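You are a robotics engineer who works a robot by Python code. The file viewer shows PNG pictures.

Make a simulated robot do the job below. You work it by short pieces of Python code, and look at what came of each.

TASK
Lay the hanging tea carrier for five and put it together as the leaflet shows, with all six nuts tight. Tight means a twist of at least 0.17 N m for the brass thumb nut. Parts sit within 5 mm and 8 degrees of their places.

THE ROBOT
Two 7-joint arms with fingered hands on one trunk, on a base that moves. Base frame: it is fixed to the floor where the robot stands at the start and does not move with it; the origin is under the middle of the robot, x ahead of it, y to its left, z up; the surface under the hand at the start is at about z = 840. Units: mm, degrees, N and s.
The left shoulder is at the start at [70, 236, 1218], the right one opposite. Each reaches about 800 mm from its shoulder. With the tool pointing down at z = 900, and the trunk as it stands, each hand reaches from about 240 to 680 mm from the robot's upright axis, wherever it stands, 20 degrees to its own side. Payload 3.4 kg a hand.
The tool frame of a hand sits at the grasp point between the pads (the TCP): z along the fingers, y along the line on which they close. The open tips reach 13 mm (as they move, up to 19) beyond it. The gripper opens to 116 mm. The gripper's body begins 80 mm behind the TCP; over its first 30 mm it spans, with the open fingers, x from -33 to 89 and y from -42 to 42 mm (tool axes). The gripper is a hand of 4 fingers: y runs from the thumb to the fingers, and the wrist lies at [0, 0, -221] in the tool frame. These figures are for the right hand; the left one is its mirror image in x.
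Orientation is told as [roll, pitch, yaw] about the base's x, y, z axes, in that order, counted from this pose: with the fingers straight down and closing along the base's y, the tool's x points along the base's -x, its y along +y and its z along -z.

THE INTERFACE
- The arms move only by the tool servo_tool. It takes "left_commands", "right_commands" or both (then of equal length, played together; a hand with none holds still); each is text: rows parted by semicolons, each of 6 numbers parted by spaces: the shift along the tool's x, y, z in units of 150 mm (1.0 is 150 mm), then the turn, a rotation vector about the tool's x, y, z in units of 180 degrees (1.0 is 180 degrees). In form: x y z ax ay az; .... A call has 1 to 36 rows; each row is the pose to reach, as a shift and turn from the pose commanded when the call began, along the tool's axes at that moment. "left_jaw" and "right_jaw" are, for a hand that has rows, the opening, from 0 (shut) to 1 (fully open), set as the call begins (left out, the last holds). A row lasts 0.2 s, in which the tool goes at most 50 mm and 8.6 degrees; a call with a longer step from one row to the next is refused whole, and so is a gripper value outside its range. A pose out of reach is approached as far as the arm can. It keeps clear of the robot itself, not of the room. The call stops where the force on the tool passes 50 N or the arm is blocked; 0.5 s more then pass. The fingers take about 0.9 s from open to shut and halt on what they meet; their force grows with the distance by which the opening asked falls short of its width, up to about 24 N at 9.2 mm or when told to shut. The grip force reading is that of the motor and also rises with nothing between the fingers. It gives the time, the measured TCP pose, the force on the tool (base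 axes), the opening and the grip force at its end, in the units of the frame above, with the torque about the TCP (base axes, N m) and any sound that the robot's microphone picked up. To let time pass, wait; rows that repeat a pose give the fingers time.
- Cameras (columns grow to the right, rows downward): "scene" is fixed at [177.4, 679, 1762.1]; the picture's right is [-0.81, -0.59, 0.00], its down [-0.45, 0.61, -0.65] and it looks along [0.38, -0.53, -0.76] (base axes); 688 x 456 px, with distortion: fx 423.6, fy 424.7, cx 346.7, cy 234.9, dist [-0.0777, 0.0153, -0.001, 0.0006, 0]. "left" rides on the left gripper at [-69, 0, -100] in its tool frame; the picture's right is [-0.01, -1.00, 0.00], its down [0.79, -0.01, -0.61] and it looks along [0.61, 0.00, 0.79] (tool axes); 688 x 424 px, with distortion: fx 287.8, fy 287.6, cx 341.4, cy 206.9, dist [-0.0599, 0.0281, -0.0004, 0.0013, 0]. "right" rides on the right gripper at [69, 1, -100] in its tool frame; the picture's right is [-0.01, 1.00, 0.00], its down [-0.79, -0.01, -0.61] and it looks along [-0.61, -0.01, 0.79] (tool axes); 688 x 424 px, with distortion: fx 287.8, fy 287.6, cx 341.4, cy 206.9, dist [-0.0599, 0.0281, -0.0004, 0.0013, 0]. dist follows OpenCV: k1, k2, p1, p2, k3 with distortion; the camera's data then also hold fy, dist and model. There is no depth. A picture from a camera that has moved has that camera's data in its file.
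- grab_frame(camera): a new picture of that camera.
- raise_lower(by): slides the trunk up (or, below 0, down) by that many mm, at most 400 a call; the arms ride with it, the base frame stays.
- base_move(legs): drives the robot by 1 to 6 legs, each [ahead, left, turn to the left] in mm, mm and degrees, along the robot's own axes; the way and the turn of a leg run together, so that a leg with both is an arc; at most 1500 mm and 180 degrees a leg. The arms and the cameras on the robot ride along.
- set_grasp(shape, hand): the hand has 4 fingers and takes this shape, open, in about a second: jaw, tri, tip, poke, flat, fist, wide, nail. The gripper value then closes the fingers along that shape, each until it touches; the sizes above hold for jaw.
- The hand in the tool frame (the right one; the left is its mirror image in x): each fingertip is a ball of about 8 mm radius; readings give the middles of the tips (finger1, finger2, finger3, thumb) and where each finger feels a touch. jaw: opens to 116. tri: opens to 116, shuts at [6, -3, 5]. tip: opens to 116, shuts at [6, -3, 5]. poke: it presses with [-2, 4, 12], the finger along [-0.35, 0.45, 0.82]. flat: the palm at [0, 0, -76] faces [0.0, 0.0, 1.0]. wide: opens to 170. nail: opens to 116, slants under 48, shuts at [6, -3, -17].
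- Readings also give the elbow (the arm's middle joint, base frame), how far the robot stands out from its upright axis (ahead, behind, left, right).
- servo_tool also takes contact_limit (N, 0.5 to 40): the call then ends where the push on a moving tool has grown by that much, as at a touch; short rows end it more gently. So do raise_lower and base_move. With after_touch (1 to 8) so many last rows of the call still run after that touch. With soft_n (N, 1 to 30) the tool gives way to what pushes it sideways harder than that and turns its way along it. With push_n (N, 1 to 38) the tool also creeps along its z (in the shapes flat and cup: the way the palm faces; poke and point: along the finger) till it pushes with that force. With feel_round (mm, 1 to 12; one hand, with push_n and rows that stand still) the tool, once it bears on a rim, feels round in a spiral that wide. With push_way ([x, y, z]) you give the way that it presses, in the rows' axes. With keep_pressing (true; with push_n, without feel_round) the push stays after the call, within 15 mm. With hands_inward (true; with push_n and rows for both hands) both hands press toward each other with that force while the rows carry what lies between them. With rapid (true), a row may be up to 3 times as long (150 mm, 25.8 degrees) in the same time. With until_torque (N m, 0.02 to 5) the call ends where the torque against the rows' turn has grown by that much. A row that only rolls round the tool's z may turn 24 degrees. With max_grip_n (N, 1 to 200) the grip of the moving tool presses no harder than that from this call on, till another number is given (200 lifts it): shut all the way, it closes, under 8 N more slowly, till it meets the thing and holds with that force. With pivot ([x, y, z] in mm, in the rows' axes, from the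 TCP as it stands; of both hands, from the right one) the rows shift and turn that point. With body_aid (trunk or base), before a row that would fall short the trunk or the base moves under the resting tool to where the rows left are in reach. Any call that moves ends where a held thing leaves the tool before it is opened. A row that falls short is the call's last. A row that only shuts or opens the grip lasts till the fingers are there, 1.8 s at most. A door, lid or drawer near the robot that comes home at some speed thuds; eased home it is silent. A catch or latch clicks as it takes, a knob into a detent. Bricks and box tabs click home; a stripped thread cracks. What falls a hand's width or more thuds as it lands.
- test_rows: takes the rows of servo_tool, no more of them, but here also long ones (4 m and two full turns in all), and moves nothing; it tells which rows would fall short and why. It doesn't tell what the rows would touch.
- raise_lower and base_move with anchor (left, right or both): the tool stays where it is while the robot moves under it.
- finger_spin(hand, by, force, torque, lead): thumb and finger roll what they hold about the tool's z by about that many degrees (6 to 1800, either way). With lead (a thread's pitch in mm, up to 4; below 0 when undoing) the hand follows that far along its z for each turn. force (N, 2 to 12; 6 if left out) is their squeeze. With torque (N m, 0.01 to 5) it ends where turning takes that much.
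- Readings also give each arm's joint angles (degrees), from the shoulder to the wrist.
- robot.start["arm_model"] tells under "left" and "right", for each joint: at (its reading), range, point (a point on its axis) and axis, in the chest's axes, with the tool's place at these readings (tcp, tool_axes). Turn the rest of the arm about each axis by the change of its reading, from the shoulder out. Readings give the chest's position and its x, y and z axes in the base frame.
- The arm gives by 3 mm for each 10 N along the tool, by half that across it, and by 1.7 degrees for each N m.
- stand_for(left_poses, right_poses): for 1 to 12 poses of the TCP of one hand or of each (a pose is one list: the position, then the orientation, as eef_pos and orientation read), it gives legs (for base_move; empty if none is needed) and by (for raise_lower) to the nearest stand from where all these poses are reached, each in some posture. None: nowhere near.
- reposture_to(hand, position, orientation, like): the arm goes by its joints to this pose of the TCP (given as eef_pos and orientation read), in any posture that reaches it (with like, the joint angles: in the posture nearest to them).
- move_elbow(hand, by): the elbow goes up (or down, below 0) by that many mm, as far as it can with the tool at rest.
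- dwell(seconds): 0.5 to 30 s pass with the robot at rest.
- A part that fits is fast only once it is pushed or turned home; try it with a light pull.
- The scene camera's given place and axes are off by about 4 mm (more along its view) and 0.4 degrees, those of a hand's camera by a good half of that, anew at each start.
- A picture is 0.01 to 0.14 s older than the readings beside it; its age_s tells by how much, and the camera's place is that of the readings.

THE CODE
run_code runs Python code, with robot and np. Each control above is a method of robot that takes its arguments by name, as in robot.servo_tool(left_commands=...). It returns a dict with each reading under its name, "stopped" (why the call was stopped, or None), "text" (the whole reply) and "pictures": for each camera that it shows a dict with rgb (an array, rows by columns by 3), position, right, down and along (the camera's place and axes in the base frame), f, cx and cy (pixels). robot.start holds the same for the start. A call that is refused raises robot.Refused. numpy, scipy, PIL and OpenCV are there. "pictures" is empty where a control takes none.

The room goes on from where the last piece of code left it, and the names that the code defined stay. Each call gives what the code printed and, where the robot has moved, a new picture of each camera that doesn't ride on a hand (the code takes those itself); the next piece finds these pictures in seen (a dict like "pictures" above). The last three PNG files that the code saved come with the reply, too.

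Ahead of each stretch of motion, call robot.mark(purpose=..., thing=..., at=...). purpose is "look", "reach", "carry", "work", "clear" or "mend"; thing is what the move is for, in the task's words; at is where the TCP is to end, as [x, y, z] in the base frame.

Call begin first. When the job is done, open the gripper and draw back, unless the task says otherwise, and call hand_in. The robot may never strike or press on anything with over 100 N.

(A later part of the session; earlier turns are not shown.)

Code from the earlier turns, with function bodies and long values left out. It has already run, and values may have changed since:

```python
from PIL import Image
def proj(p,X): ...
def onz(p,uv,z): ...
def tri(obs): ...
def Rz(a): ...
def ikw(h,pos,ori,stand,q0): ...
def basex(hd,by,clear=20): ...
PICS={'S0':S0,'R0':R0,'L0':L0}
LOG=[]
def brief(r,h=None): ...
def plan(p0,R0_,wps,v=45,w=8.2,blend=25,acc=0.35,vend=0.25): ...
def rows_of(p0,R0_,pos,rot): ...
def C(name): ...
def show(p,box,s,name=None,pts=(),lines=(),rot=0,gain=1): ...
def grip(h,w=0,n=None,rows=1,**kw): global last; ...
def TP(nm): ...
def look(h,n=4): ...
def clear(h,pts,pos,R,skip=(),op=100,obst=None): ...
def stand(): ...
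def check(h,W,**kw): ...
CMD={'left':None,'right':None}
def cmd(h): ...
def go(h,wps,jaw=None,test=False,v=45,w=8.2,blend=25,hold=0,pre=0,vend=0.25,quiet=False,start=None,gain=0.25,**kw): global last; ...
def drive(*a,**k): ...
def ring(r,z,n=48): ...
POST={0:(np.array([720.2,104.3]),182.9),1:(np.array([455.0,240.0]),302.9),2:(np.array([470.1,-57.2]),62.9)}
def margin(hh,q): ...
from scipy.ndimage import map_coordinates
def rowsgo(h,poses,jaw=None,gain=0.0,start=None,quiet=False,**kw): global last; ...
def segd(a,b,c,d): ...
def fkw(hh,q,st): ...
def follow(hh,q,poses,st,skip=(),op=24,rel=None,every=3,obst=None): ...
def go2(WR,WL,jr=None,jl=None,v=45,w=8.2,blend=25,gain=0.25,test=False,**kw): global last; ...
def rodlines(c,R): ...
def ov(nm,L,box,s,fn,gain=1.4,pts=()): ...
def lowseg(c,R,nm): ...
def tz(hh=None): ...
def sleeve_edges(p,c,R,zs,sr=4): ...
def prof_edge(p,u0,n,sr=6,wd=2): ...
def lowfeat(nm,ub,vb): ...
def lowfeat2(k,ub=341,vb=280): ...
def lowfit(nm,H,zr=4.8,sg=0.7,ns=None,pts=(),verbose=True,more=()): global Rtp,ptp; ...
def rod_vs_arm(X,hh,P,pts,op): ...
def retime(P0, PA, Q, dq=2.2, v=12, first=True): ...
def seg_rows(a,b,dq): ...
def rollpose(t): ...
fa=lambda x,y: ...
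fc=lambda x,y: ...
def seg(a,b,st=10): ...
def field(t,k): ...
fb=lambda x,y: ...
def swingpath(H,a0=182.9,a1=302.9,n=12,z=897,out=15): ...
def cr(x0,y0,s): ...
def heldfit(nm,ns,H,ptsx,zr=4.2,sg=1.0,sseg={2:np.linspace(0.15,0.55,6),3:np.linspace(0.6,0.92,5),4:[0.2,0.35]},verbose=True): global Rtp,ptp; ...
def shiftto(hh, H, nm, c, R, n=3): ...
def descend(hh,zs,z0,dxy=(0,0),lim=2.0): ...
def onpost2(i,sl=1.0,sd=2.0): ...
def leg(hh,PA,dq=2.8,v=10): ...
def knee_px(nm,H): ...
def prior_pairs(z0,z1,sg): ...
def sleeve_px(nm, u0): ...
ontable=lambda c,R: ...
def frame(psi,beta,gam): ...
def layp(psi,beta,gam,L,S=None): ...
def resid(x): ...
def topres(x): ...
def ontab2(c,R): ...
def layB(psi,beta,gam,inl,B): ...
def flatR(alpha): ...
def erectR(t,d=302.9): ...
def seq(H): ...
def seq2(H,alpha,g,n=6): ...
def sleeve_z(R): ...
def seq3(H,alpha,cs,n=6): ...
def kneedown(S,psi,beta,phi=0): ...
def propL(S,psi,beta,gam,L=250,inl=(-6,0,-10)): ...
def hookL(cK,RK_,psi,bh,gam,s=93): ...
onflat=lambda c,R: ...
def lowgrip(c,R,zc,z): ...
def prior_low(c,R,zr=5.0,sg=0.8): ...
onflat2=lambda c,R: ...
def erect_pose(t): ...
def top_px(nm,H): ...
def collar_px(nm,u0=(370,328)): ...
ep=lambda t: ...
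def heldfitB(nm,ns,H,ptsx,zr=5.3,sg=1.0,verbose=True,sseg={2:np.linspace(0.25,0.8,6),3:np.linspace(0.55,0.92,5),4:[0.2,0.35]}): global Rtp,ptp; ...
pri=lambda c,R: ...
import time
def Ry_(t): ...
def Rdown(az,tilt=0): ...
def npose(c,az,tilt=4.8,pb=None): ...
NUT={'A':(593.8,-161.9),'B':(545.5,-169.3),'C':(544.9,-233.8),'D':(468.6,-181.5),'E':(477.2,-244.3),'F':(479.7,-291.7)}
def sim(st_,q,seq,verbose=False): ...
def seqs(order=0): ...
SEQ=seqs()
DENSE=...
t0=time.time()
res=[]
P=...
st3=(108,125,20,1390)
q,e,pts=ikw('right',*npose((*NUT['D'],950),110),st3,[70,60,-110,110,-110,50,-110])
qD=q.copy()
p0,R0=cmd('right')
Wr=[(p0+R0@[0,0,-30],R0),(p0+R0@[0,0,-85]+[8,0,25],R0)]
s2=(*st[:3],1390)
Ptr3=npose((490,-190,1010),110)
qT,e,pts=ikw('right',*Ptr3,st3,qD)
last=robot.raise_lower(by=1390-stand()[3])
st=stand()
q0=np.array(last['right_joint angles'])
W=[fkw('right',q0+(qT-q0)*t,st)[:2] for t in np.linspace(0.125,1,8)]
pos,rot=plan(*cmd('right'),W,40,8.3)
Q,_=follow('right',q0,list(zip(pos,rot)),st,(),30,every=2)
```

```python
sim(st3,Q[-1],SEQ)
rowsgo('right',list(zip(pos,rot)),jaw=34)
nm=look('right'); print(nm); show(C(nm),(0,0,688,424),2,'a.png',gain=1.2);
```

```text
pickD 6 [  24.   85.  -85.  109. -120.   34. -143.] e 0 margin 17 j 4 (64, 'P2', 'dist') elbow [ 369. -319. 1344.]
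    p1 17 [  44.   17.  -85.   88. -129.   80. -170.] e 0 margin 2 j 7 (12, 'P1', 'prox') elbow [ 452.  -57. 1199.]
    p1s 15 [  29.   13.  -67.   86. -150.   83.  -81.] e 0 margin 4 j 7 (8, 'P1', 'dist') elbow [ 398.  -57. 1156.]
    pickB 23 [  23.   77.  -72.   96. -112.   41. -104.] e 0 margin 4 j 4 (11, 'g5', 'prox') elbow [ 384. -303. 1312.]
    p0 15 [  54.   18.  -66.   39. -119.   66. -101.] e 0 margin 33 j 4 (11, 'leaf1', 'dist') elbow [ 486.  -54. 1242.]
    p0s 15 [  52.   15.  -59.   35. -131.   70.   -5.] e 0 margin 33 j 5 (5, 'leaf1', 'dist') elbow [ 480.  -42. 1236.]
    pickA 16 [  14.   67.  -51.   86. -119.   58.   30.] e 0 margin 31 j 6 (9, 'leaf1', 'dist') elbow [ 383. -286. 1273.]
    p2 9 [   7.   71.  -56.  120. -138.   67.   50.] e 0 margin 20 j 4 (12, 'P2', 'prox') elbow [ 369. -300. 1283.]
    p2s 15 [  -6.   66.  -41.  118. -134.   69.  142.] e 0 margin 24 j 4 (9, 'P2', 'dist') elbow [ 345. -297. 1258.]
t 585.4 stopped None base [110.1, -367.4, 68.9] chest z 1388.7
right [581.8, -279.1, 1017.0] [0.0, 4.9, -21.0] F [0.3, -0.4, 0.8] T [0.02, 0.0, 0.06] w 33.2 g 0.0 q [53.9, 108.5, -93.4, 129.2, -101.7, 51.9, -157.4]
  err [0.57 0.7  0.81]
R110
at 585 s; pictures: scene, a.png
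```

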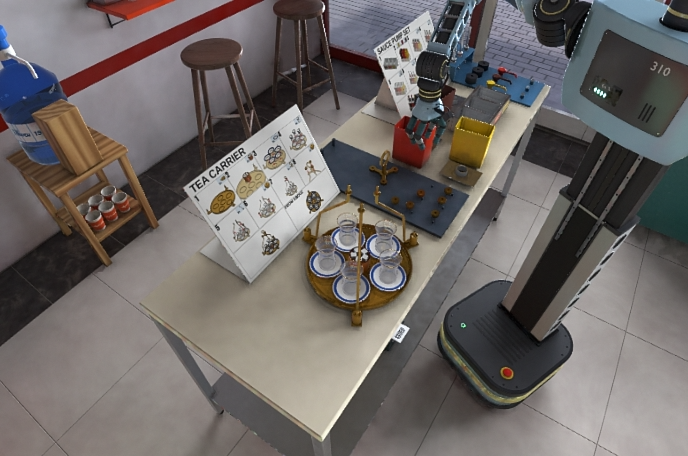

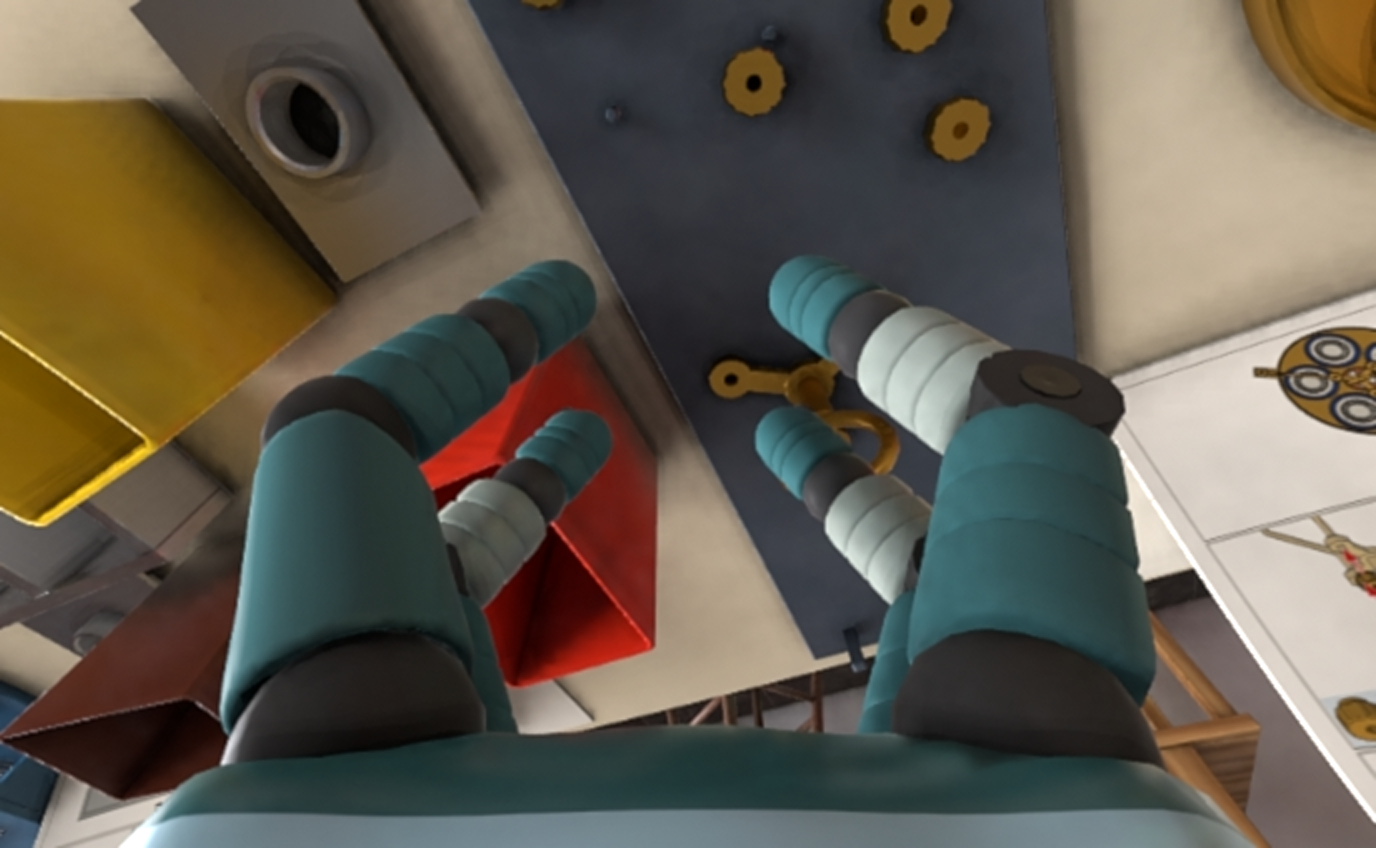

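```python
def sweep(x1,y1,h1):
    bx,by,bh,cz=stand(); th=h1-bh; d=Rz(-bh-th/2)[:2,:2]@np.array([x1-bx,y1-by])*(np.radians(th/2)/np.sin(np.radians(th/2)) if abs(th)>1e-3 else 1)
    x=np.array([bx,by],float); hd=bh
    for k in range(1,41):
        x=x+Rz(hd+th/80)[:2,:2]@d/40; hd+=th/40
        if k%5==0:
            s_=(x[0],x[1],hd,cz); p_,R_,pts=fkw('right',last['right_joint angles'],s_); pl=fkw('left',last['left_joint angles'],s_)
            print(k,np.round(s_),'basex',round(basex(hd,x[1])),p_.round(),clear('right',pts,p_,R_,(),34)[0],'left',pl[0].round())
sweep(112,132,19)
drive(112,132,19)
nm=look('right'); ns=look('scene'); print(nm,ns); show(C(nm),(0,0,688,424),2,'a.png',gain=1.2);
```

```text
5 [  86. -308.   63. 1389.] basex 120 [ 562. -271. 1017.] (60, 'red', 'dist') left [-225.   46. 1066.]
10 [  69. -245.   56. 1389.] basex 114 [ 546. -261. 1017.] (79, 'red', 'dist') left [-202.  140. 1066.]
15 [  59. -182.   50. 1389.] basex 110 [ 531. -249. 1017.] (99, 'red', 'dist') left [-169.  231. 1066.]
20 [  56. -117.   44. 1389.] basex 108 [ 518. -236. 1017.] (120, 'red', 'dist') left [-126.  317. 1066.]
25 [  60.  -53.   38. 1389.] basex 107 [ 506. -221. 1017.] (134, 'hub', 'dist') left [ -74.  399. 1066.]
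30 [  70.   10.   31. 1389.] basex 108 [ 496. -205. 1017.] (145, 'hub', 'dist') left [ -13.  474. 1066.]
35 [  88.   72.   25. 1389.] basex 111 [ 488. -188. 1017.] (142, 'P2', 'dist') left [  55.  542. 1066.]
40 [ 112.  132.   19. 1389.] basex 116 [ 481. -170. 1017.] (126, 'P2', 'dist') left [ 130.  603. 1066.]
leg [359.21 369.8 ] -49.900000000000006
t 592.7 stopped stopped in leg 1: the robot was blocked (the scanner: something stands in the base's way); the commanded pose is now the measured one base [116.2, 116.4, 18.6] chest z 1389.3
left [138.4, 587.4, 1067.0] [0.0, -3.0, -156.5] F [-1.0, 1.1, -0.9] T [0.0, -0.01, 0.0] w 46.2 g 0.0 q [-3.0, 139.2, -61.8, 139.7, -80.1, 18.2, 106.8]
right [478.7, -187.9, 1017.3] [0.0, 5.0, -71.5] F [0.2, -0.2, 0.4] T [0.05, -0.03, -0.02] w 33.2 g 0.1 q [53.9, 108.3, -93.3, 129.1, -101.6, 52.0, -157.4]
  >> stops so far: 1
R111 S78
at 593 s; pictures: scene, a.png
```

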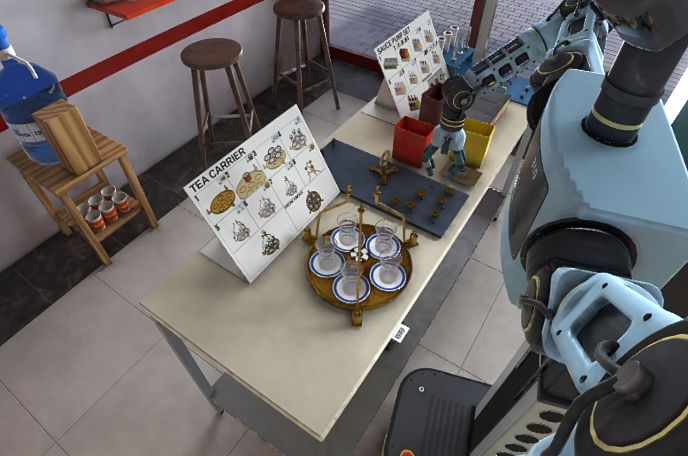

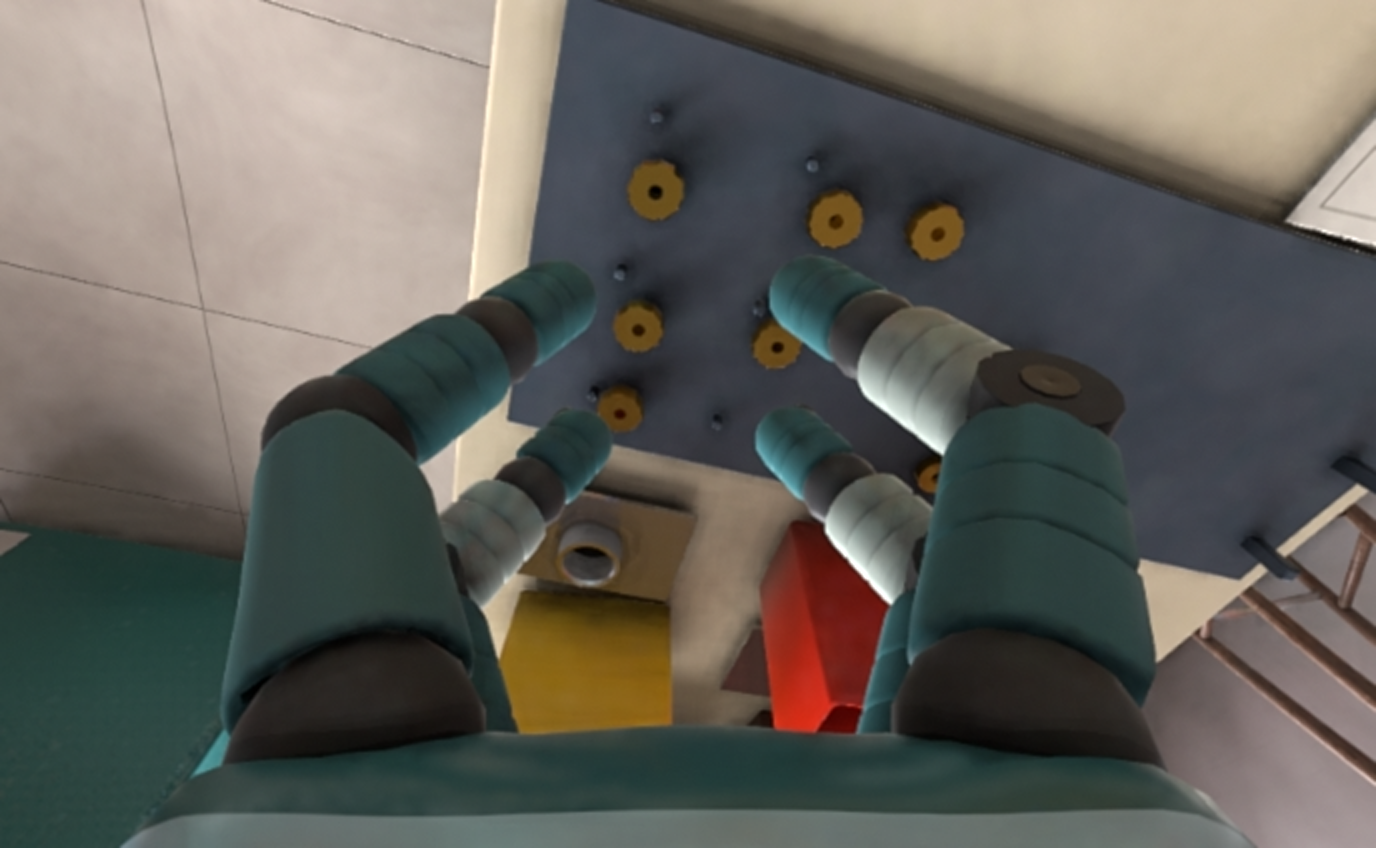

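```python
show(C(nm),(290,60,500,230),7,'a.png',gain=1.6)
a=show(C('R99'),(0,55,40,115),12,gain=1.4); b=show(C('R110'),(640,255,688,385),6,gain=1.2); c_=show(C('R103'),(370,280,440,365),9,gain=1.1)
Hh=max(a.shape[0],b.shape[0],c_.shape[0]); pad=lambda x:np.pad(x,((0,Hh-x.shape[0]),(0,0),(0,0))); Image.fromarray(np.hstack([pad(a),pad(b),pad(c_)])).save('b.png')
show(C('R93'),(0,0,290,290),5,'c.png',gain=1.1,rot=0);
```

```text
at 593 s; pictures: a.png, b.png, c.png
```

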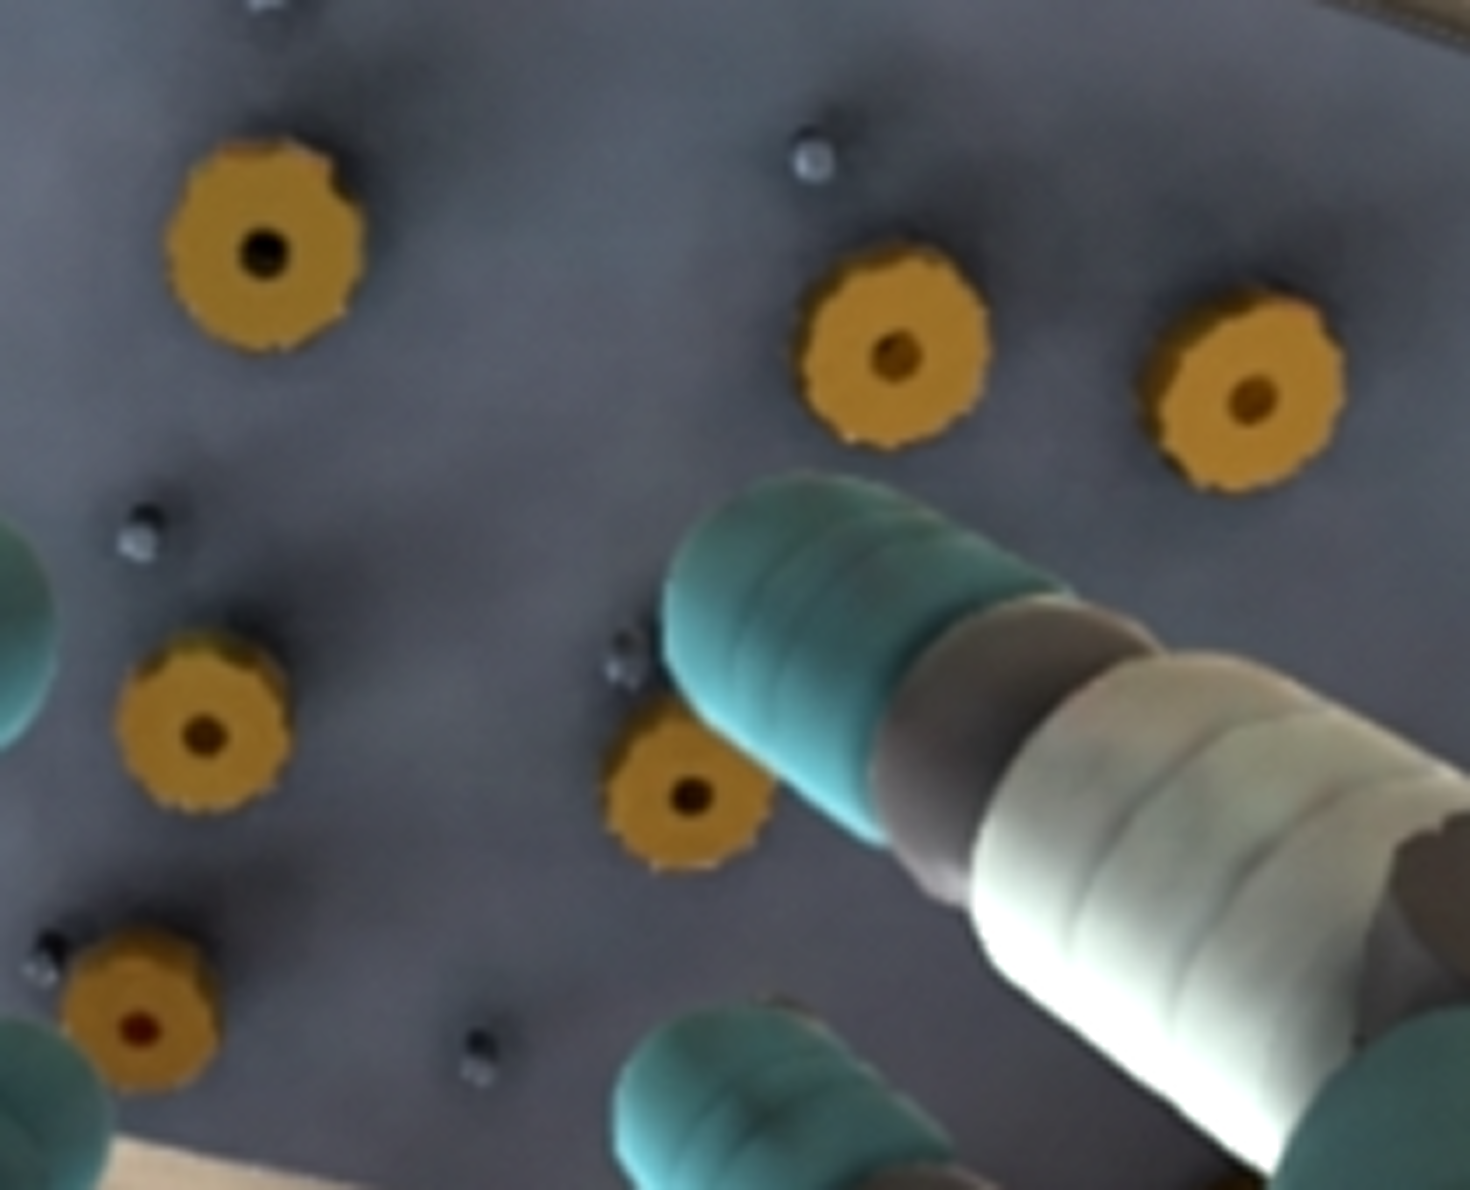

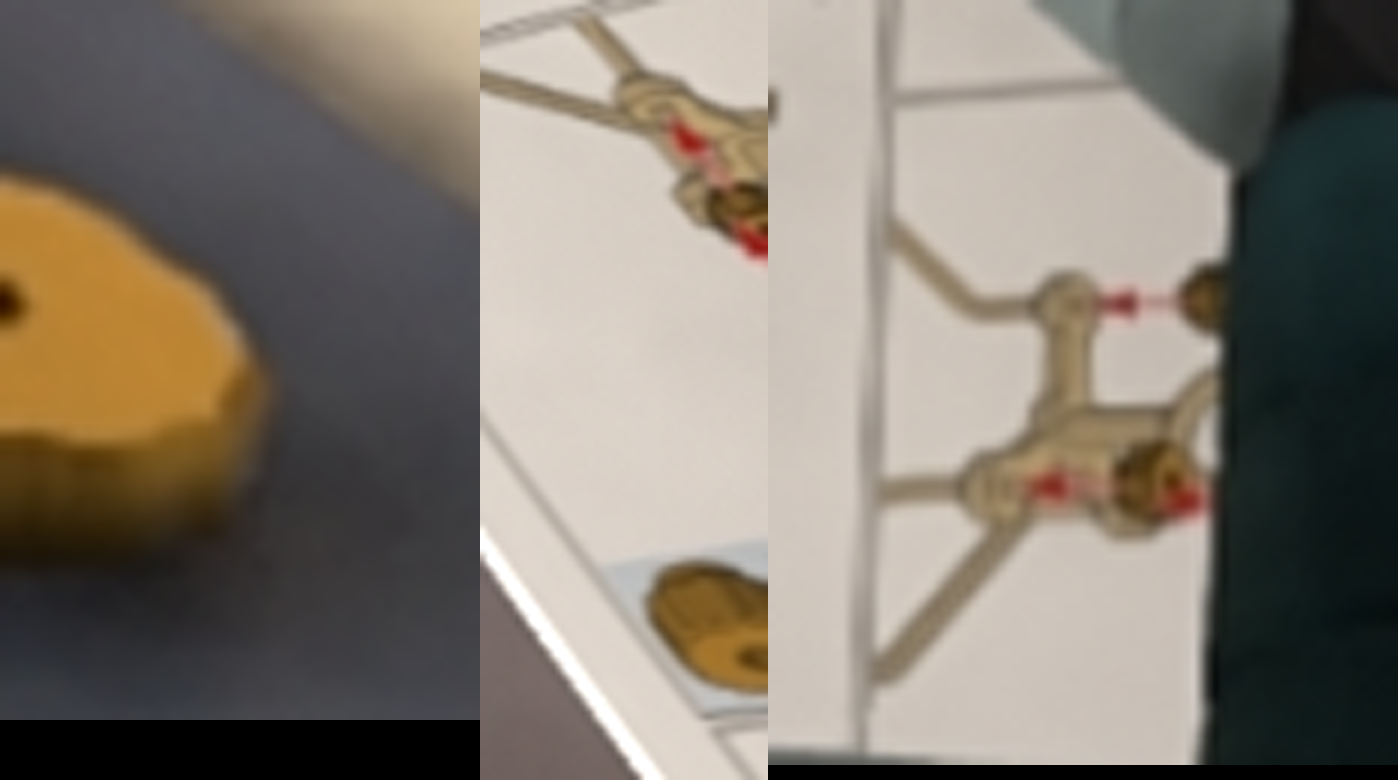

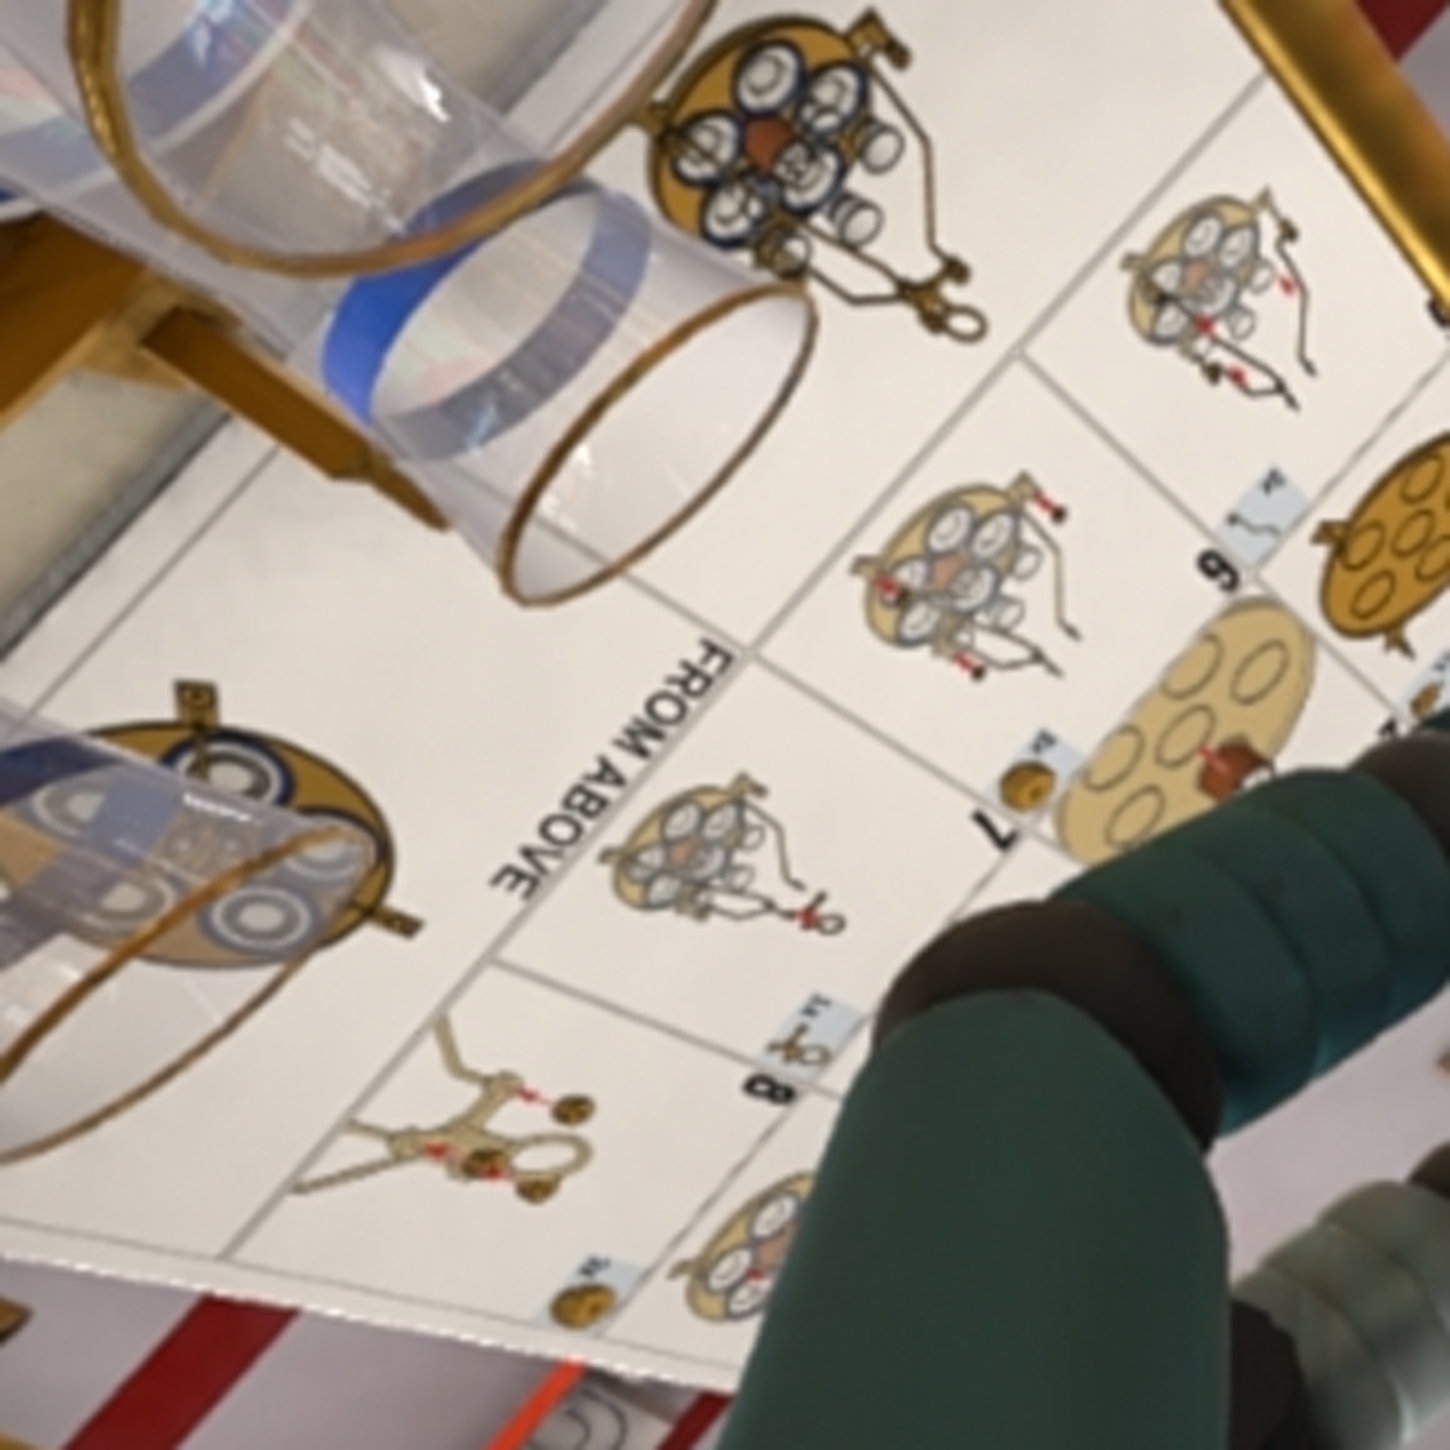

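```python
def hole_px(nm,u0,r=7.0):
    p=C(nm); im=p.get('flt',p['rgb']).astype(float)[...,0]; u=np.array(u0,float)
    for it in range(6):
        gx,gy=np.meshgrid(np.arange(-r,r+.1,.25),np.arange(-r,r+.1,.25)); v=map_coordinates(im,[u[1]+gy,u[0]+gx],order=1); m=np.hypot(gx,gy)<r
        lo,hi=np.percentile(v[m],4),np.percentile(v[m],70); w=np.clip((lo+0.7*(hi-lo)-v)/(0.4*(hi-lo)),0,1)*m; u=u+[(w*gx).sum()/w.sum(),(w*gy).sum()/w.sum()]
    return u.round(2)
for k,xy in NUT.items():
    X=np.array([*xy,866.3]); u1=hole_px('R111',proj(C('R111'),X)); s=f'{k} px {u1} onz {onz(C("R111"),u1,866.3).round(1)}'
    if k in 'ABC':
        u0=hole_px('R110',proj(C('R110'),X)); s+=f' R110 {onz(C("R110"),u0,866.3).round(1)} tri {tri([(C("R110"),u0),(C("R111"),u1)])}'
    print(s)
```

```text
A px [468.47 116.81] onz [ 591.7 -160.8  866.3] R110 [ 592.5 -160.4  866.3] tri (array([ 592.1 , -160.6 ,  866.28]), [[-0.4, -0.4], [0.5, -0.0]])
B px [417.44 110.45] onz [ 545.6 -170.1  866.3] R110 [ 546.7 -169.8  866.3] tri (array([ 546.27, -169.96,  865.97]), [[-0.5, -0.6], [0.7, -0.1]])
C px [388.28 173.32] onz [ 544.8 -234.6  866.3] R110 [ 545.8 -234.1  866.3] tri (array([ 545.29, -234.36,  866.27]), [[-0.5, -0.5], [0.5, -0.1]])
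D px [327.28  95.73] onz [ 466.8 -182.6  866.3]
E px [318.75 164.71] onz [ 477.1 -246.6  866.3]
F px [309.49 206.63] onz [ 480.6 -295.8  866.3]
at 593 s; pictures: none, as the robot has not moved
```

```python
NUT={'A':(592.1,-160.6),'B':(546.2,-170.0),'C':(545.3,-234.4),'D':(467.2,-182.3),'E':(477.3,-246.2),'F':(480.6,-295.3)}
ZT=866.2
def nutlines(c,R=np.eye(3),r=11.7,hh=14.4):
    c=np.array(c,float); return [c+ring(r,0)@R.T,c+ring(r,-hh)@R.T,c+ring(2.7,0)@R.T]
def tiplines(nm):
    p_,R_=TP(nm); out=[]
    for t in PICS[nm]['tips']:
        X=p_+R_@np.array(t); d=X-C(nm)['position']; d/=np.linalg.norm(d); a=np.cross(d,[0.3,0.2,1]); a/=np.linalg.norm(a); b=np.cross(d,a); th=np.linspace(0,2*np.pi,40)
        out.append(X+8*(np.cos(th)[:,None]*a+np.sin(th)[:,None]*b))
    return out
Wd=[npose((*NUT['D'],ZT+14),110)]
pos,rot=plan(*cmd('right'),Wd,35,8); Q,_=follow('right',np.array(last['right_joint angles']),list(zip(pos,rot)),stand(),(),34,every=2)
check('right',Wd,v=35); go('right',Wd,v=35,vend=0.15)
nm=look('right'); X=np.array([*NUT['D'],ZT]); u=hole_px(nm,proj(C(nm),X),r=11); print(nm,u,onz(C(nm),u,ZT),tri([(C('R111'),(327.28,95.73)),(C(nm),u)]))
ov(nm,nutlines(X)+tiplines(nm),(240,100,450,280),6,'a.png',1.4);
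```

```text
0 [ 477. -186. 1005.] [  53.  107.  -95.  129. -104.   50. -156.] e 0 sw 28 (139, 'P2', 'dist') 
2 [ 469. -176.  948.] [  49.   98. -101.  123. -113.   43. -148.] e 0 sw 32 (98, 'P2', 'dist') 
4 [ 462. -166.  895.] [  46.   88. -105.  115. -121.   37. -141.] e 0 sw 37 (67, 'P2', 'dist') 
5 [ 461. -165.  886.] [  46.   86. -106.  114. -122.   36. -140.] e 0 sw 37 (64, 'P2', 'dist') 
t 594.6 stopped None base [116.2, 116.5, 18.6] chest z 1389.3
right [461.4, -164.3, 885.5] [0.2, 4.9, -69.9] F [0.4, 0.3, 0.1] T [0.04, 0.04, 0.02] w 33.2 g 0.0 q [43.1, 86.1, -102.8, 113.1, -121.4, 36.0, -140.8]
  >> stops so far: 1
  err [ 0.54  0.57 -0.87]
R112 [340.04 206.41] [ 467.96 -182.51  866.2 ] (array([ 467.29, -182.23,  867.1 ]), [[0.6, -0.1], [-1.1, 0.1]])
at 595 s; pictures: scene, a.png
```

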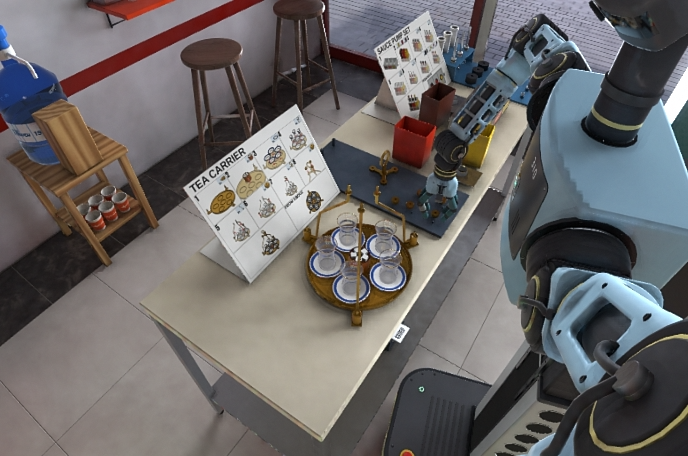

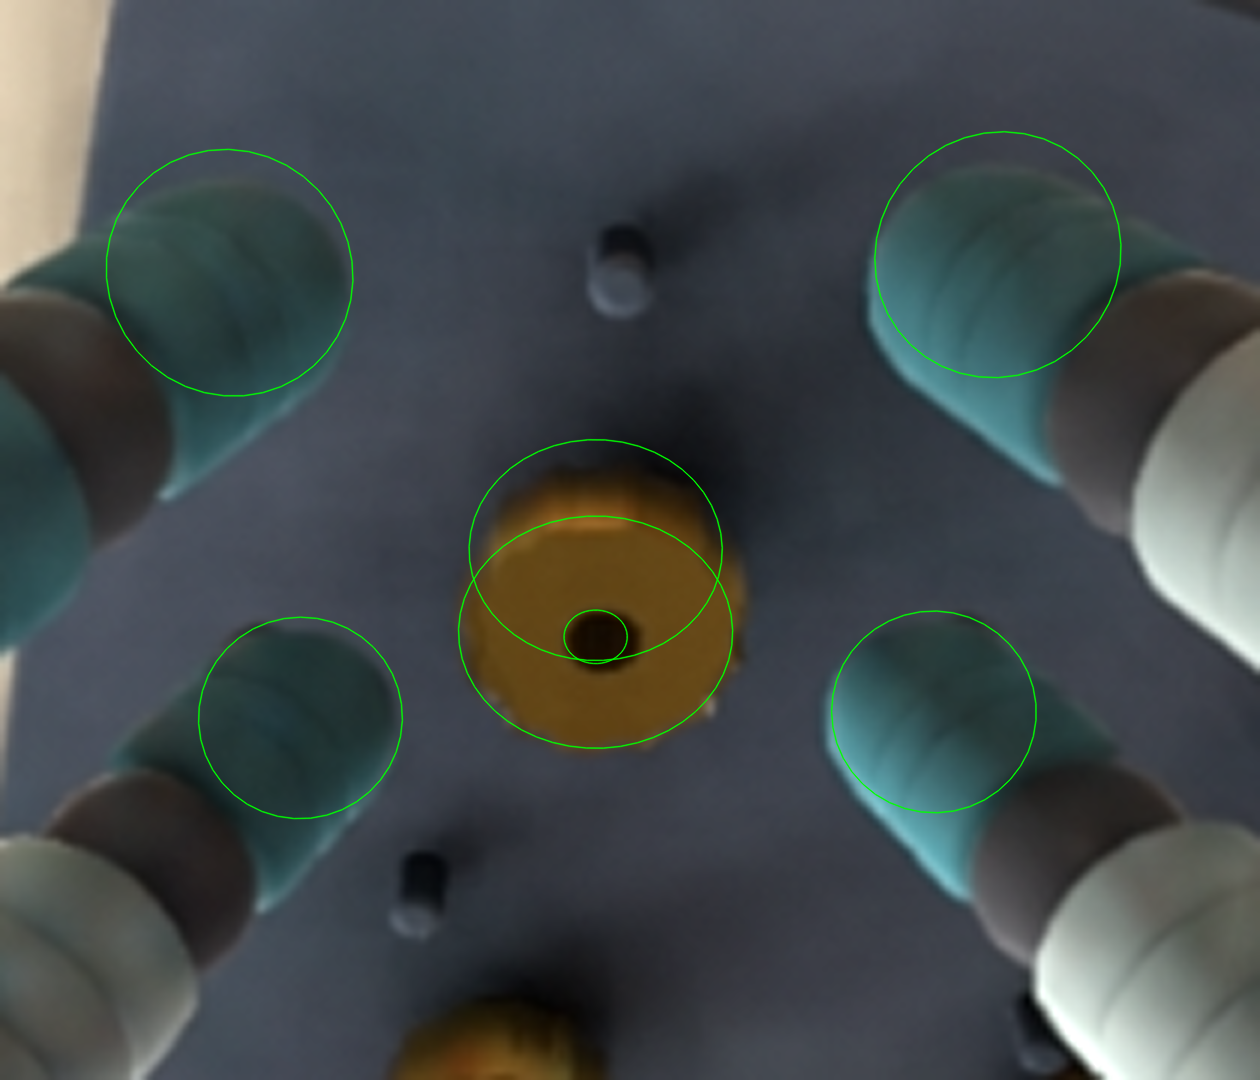

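```python
X=np.array([467.96,-182.51,ZT])
a=show(C(nm),(305,160,375,235),10,gain=2.8); b=ov(nm,[X+ring(12,0),X+ring(12,-8),X+ring(7,-14.4)],(305,160,375,235),10,None,2.8); Image.fromarray(np.hstack([a,b])).save('a.png')
# side views from earlier pictures
best=[]
for k,p in PICS.items():
    if k[0] in 'RL' and 'position' in p:
        for n_,xy in NUT.items():
            Xn=np.array([*xy,860]); d=Xn-p['position']; D_=np.linalg.norm(d)
            if d@p['along']>0.5*D_:
                u=proj(C(k),Xn); el=np.degrees(np.arcsin(-d[2]/D_))
                if 25<u[0]<660 and 25<u[1]<340 and el<40 and D_<330: best.append((round(D_),round(el),k,n_,u.round()))
best.sort(key=lambda b:b[0]); print(best[:14])
ims=[show(C(k),(u[0]-25,u[1]-25,u[0]+25,u[1]+25),6,gain=1.7) for _,_,k,n_,u in best[:12]]
if len(ims)>=4: Image.fromarray(np.vstack([np.hstack(ims[i:i+4]) for i in range(0,len(ims)//4*4,4)])).save('b.png')
```

```text
[(138, 37, 'R33', 'C', array([659., 146.])), (139, 36, 'R34', 'D', array([420., 283.])), (140, 36, 'R33', 'D', array([419., 282.])), (151, 38, 'R35', 'C', array([611., 124.])), (153, 37, 'R35', 'D', array([411., 250.])), (156, 39, 'R36', 'C', array([570., 121.])), (159, 38, 'R36', 'D', array([391., 236.])), (170, 29, 'R33', 'E', array([555., 283.])), (170, 29, 'R34', 'E', array([556., 284.])), (176, 33, 'R40', 'A', array([401., 301.])), (177, 36, 'R37', 'E', array([402., 236.])), (177, 34, 'R41', 'A', array([368., 266.])), (178, 34, 'R39', 'A', array([400., 296.])), (180, 35, 'R32', 'E', array([524., 258.]))]
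at 595 s; pictures: a.png, b.png
```

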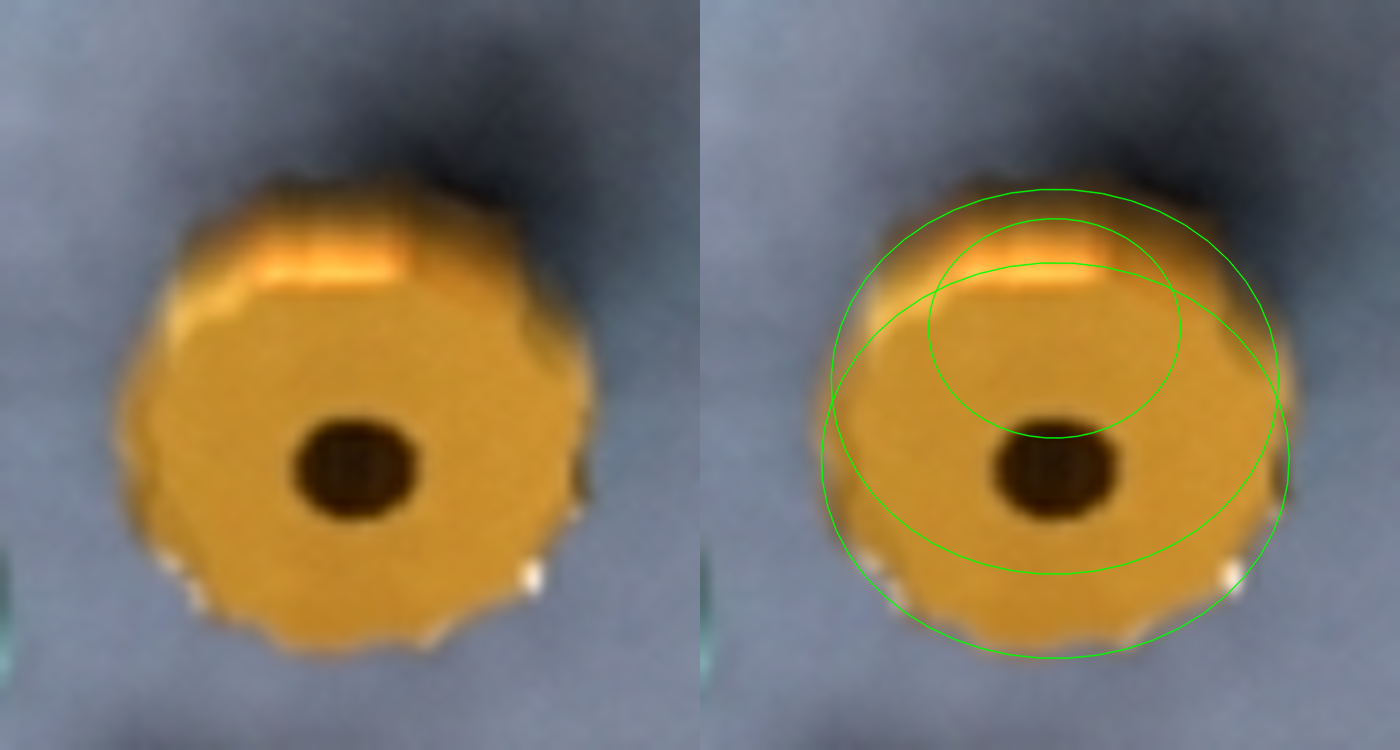

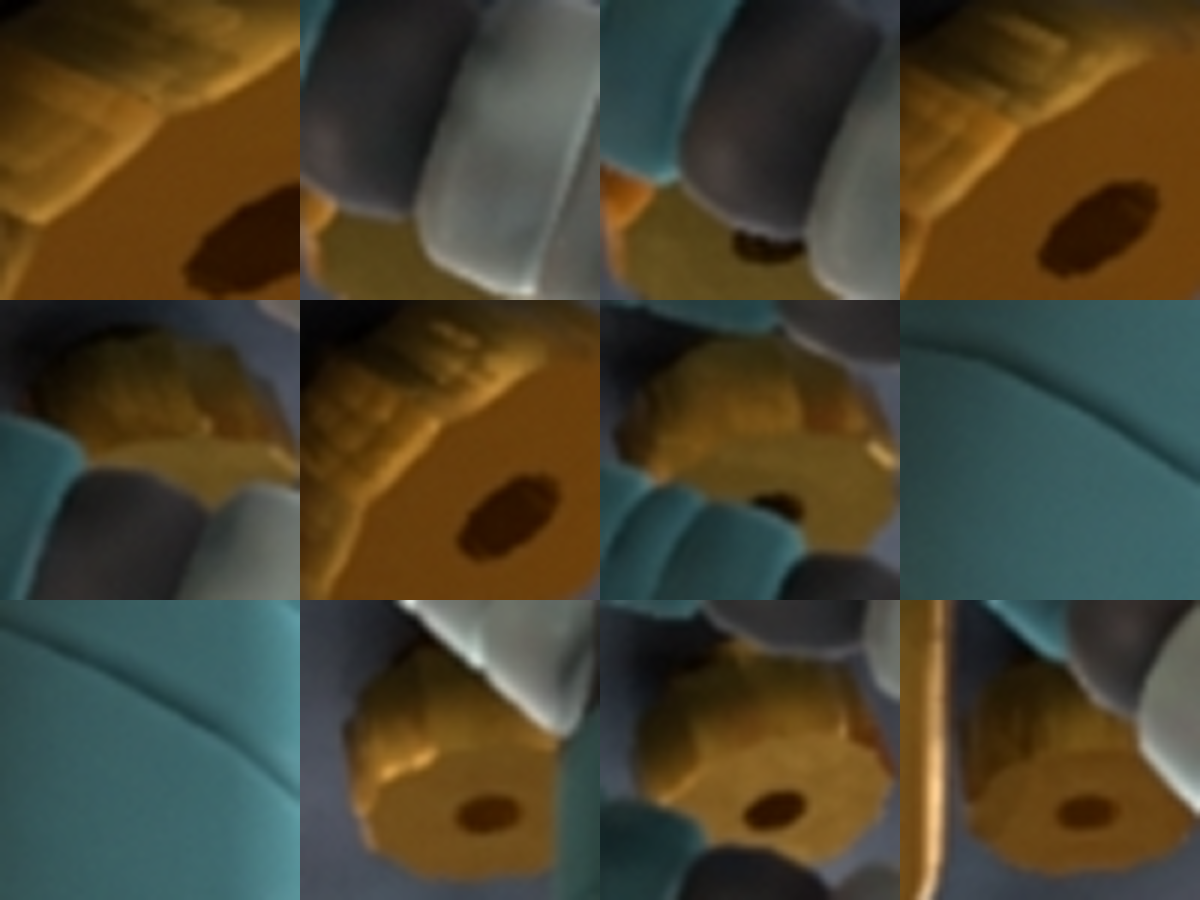

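```python
def intool(nm,X): p_,R_=TP(nm); return R_.T@(np.array(X)-p_)
def aim(nm,P,n=3,v=None):
    # rows to pose P, as a change of the commanded pose, given the true pose in picture nm
    p0,R0=TP(nm); pc,Rc=cmd('right'); dR=P[1]@R0.T
    return (pc+P[0]-p0,dR@Rc)
NUT['D']=(467.96,-182.5)
P=aim(nm,npose((*NUT['D'],ZT-5),110))
go('right',[P],v=8,gain=0,contact_limit=4)
nm=look('right'); X=np.array([*NUT['D'],ZT]); u=hole_px(nm,proj(C(nm),X),r=12); Xo=onz(C(nm),u,ZT); print(nm,u,Xo,'in tool',intool(nm,Xo-[0,0,5]))
ov(nm,nutlines(Xo,r=12,hh=10)+tiplines(nm),(240,100,450,280),6,'a.png',1.6);
```

```text
t 596.0 stopped None base [116.2, 116.5, 18.6] chest z 1389.3
right [461.9, -166.4, 867.6] [-0.3, 4.8, -70.0] F [-0.3, 0.9, 0.7] T [0.01, 0.0, 0.02] w 33.2 g 0.0 q [42.0, 83.0, -103.2, 109.2, -121.2, 34.6, -140.8]
  >> stops so far: 1
  err [ 1.42 -0.29 -0.65]
R113 [341.01 222.67] [ 468.   -182.69  866.2 ] in tool [-18.23  -0.54   5.42]
at 596 s; pictures: scene, a.png
```

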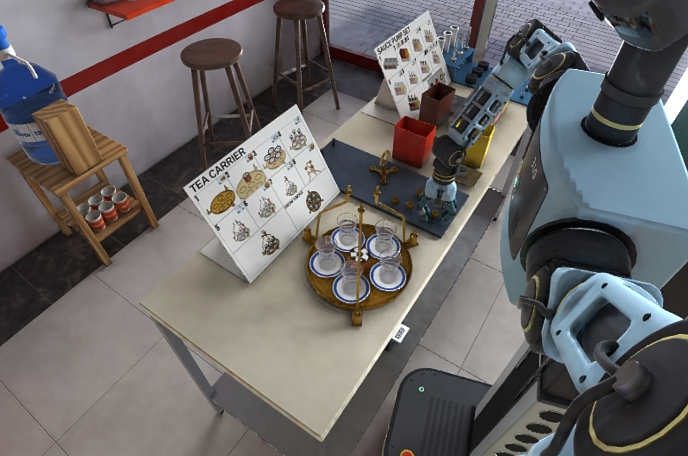

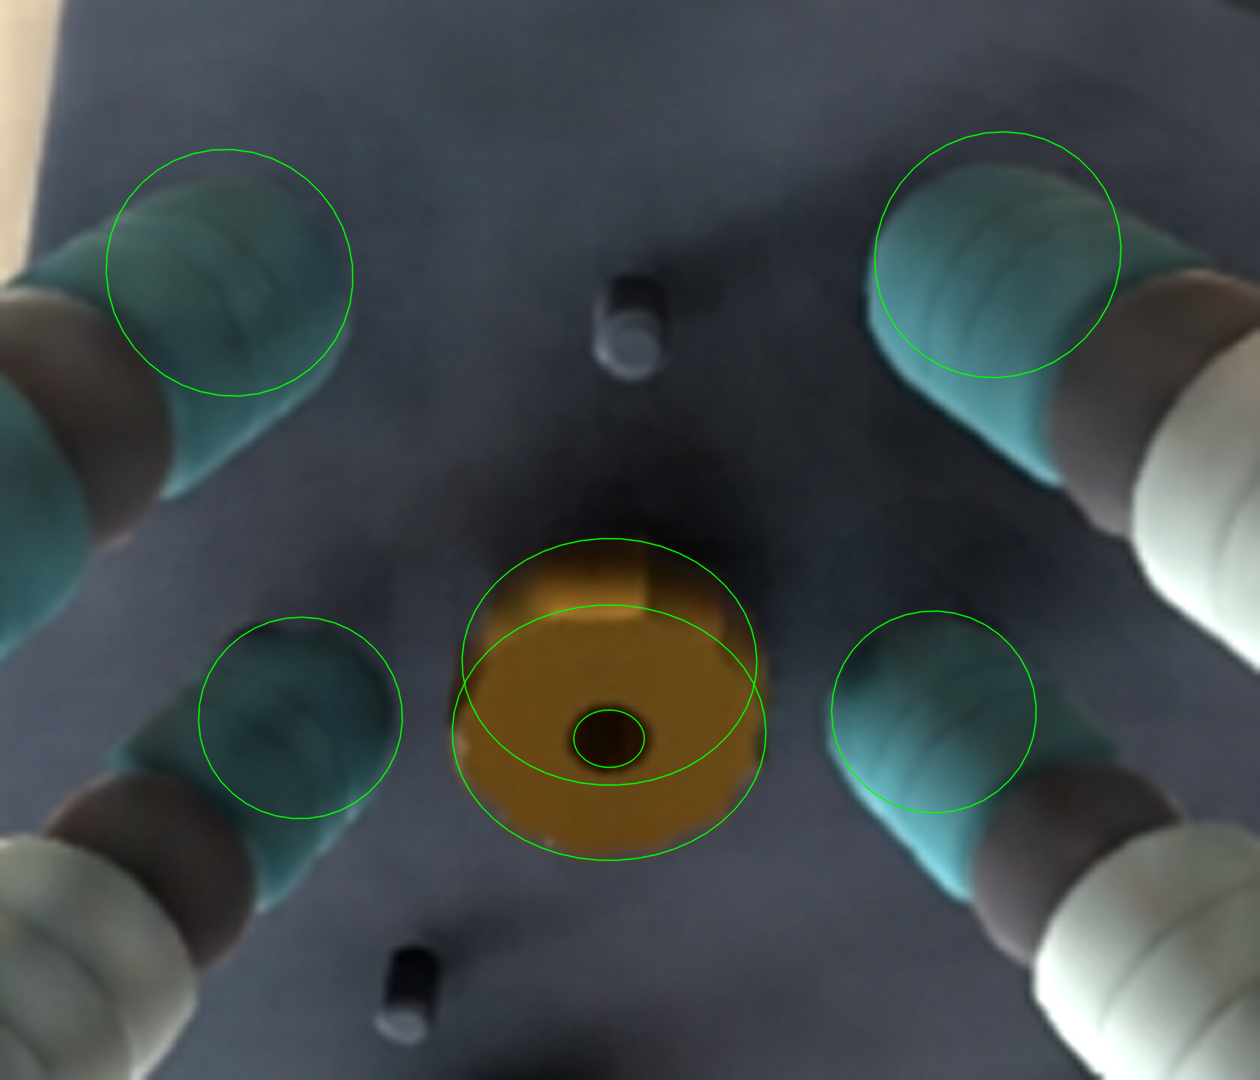

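```python
grip('right',14,n=8,rows=4)
nm=look('right'); u=hole_px(nm,u,r=12); Xo=onz(C(nm),u,ZT); print(nm,u,Xo,'in tool',intool(nm,Xo-[0,0,5]))
ov(nm,nutlines(Xo,r=12,hh=10)+tiplines(nm),(240,100,450,280),6,'a.png',1.6);
```

```text
t 598.0 stopped None base [116.2, 116.5, 18.6] chest z 1389.3
right [462.0, -166.3, 867.4] [-0.3, 4.8, -70.0] F [-0.2, -0.2, 0.1] T [0.01, -0.05, -0.01] w 17.2 g 8.0 q [42.0, 83.0, -103.2, 109.2, -121.2, 34.6, -140.8]
  >> stops so far: 1
  tips [[19.7, 4.9, 0.4], [-19.2, 15.6, 3.3], [-18.2, -19.1, 4.1], [18.3, -11.0, 2.2]] {'right_touch': [None, [-18.2, 11.0, 4.3], [-18.5, -13.7, 4.1], None]}
R114 [340.13 223.4 ] [ 467.79 -182.99  866.2 ] in tool [-18.48  -0.95   5.2 ]
at 598 s; pictures: scene, a.png
```

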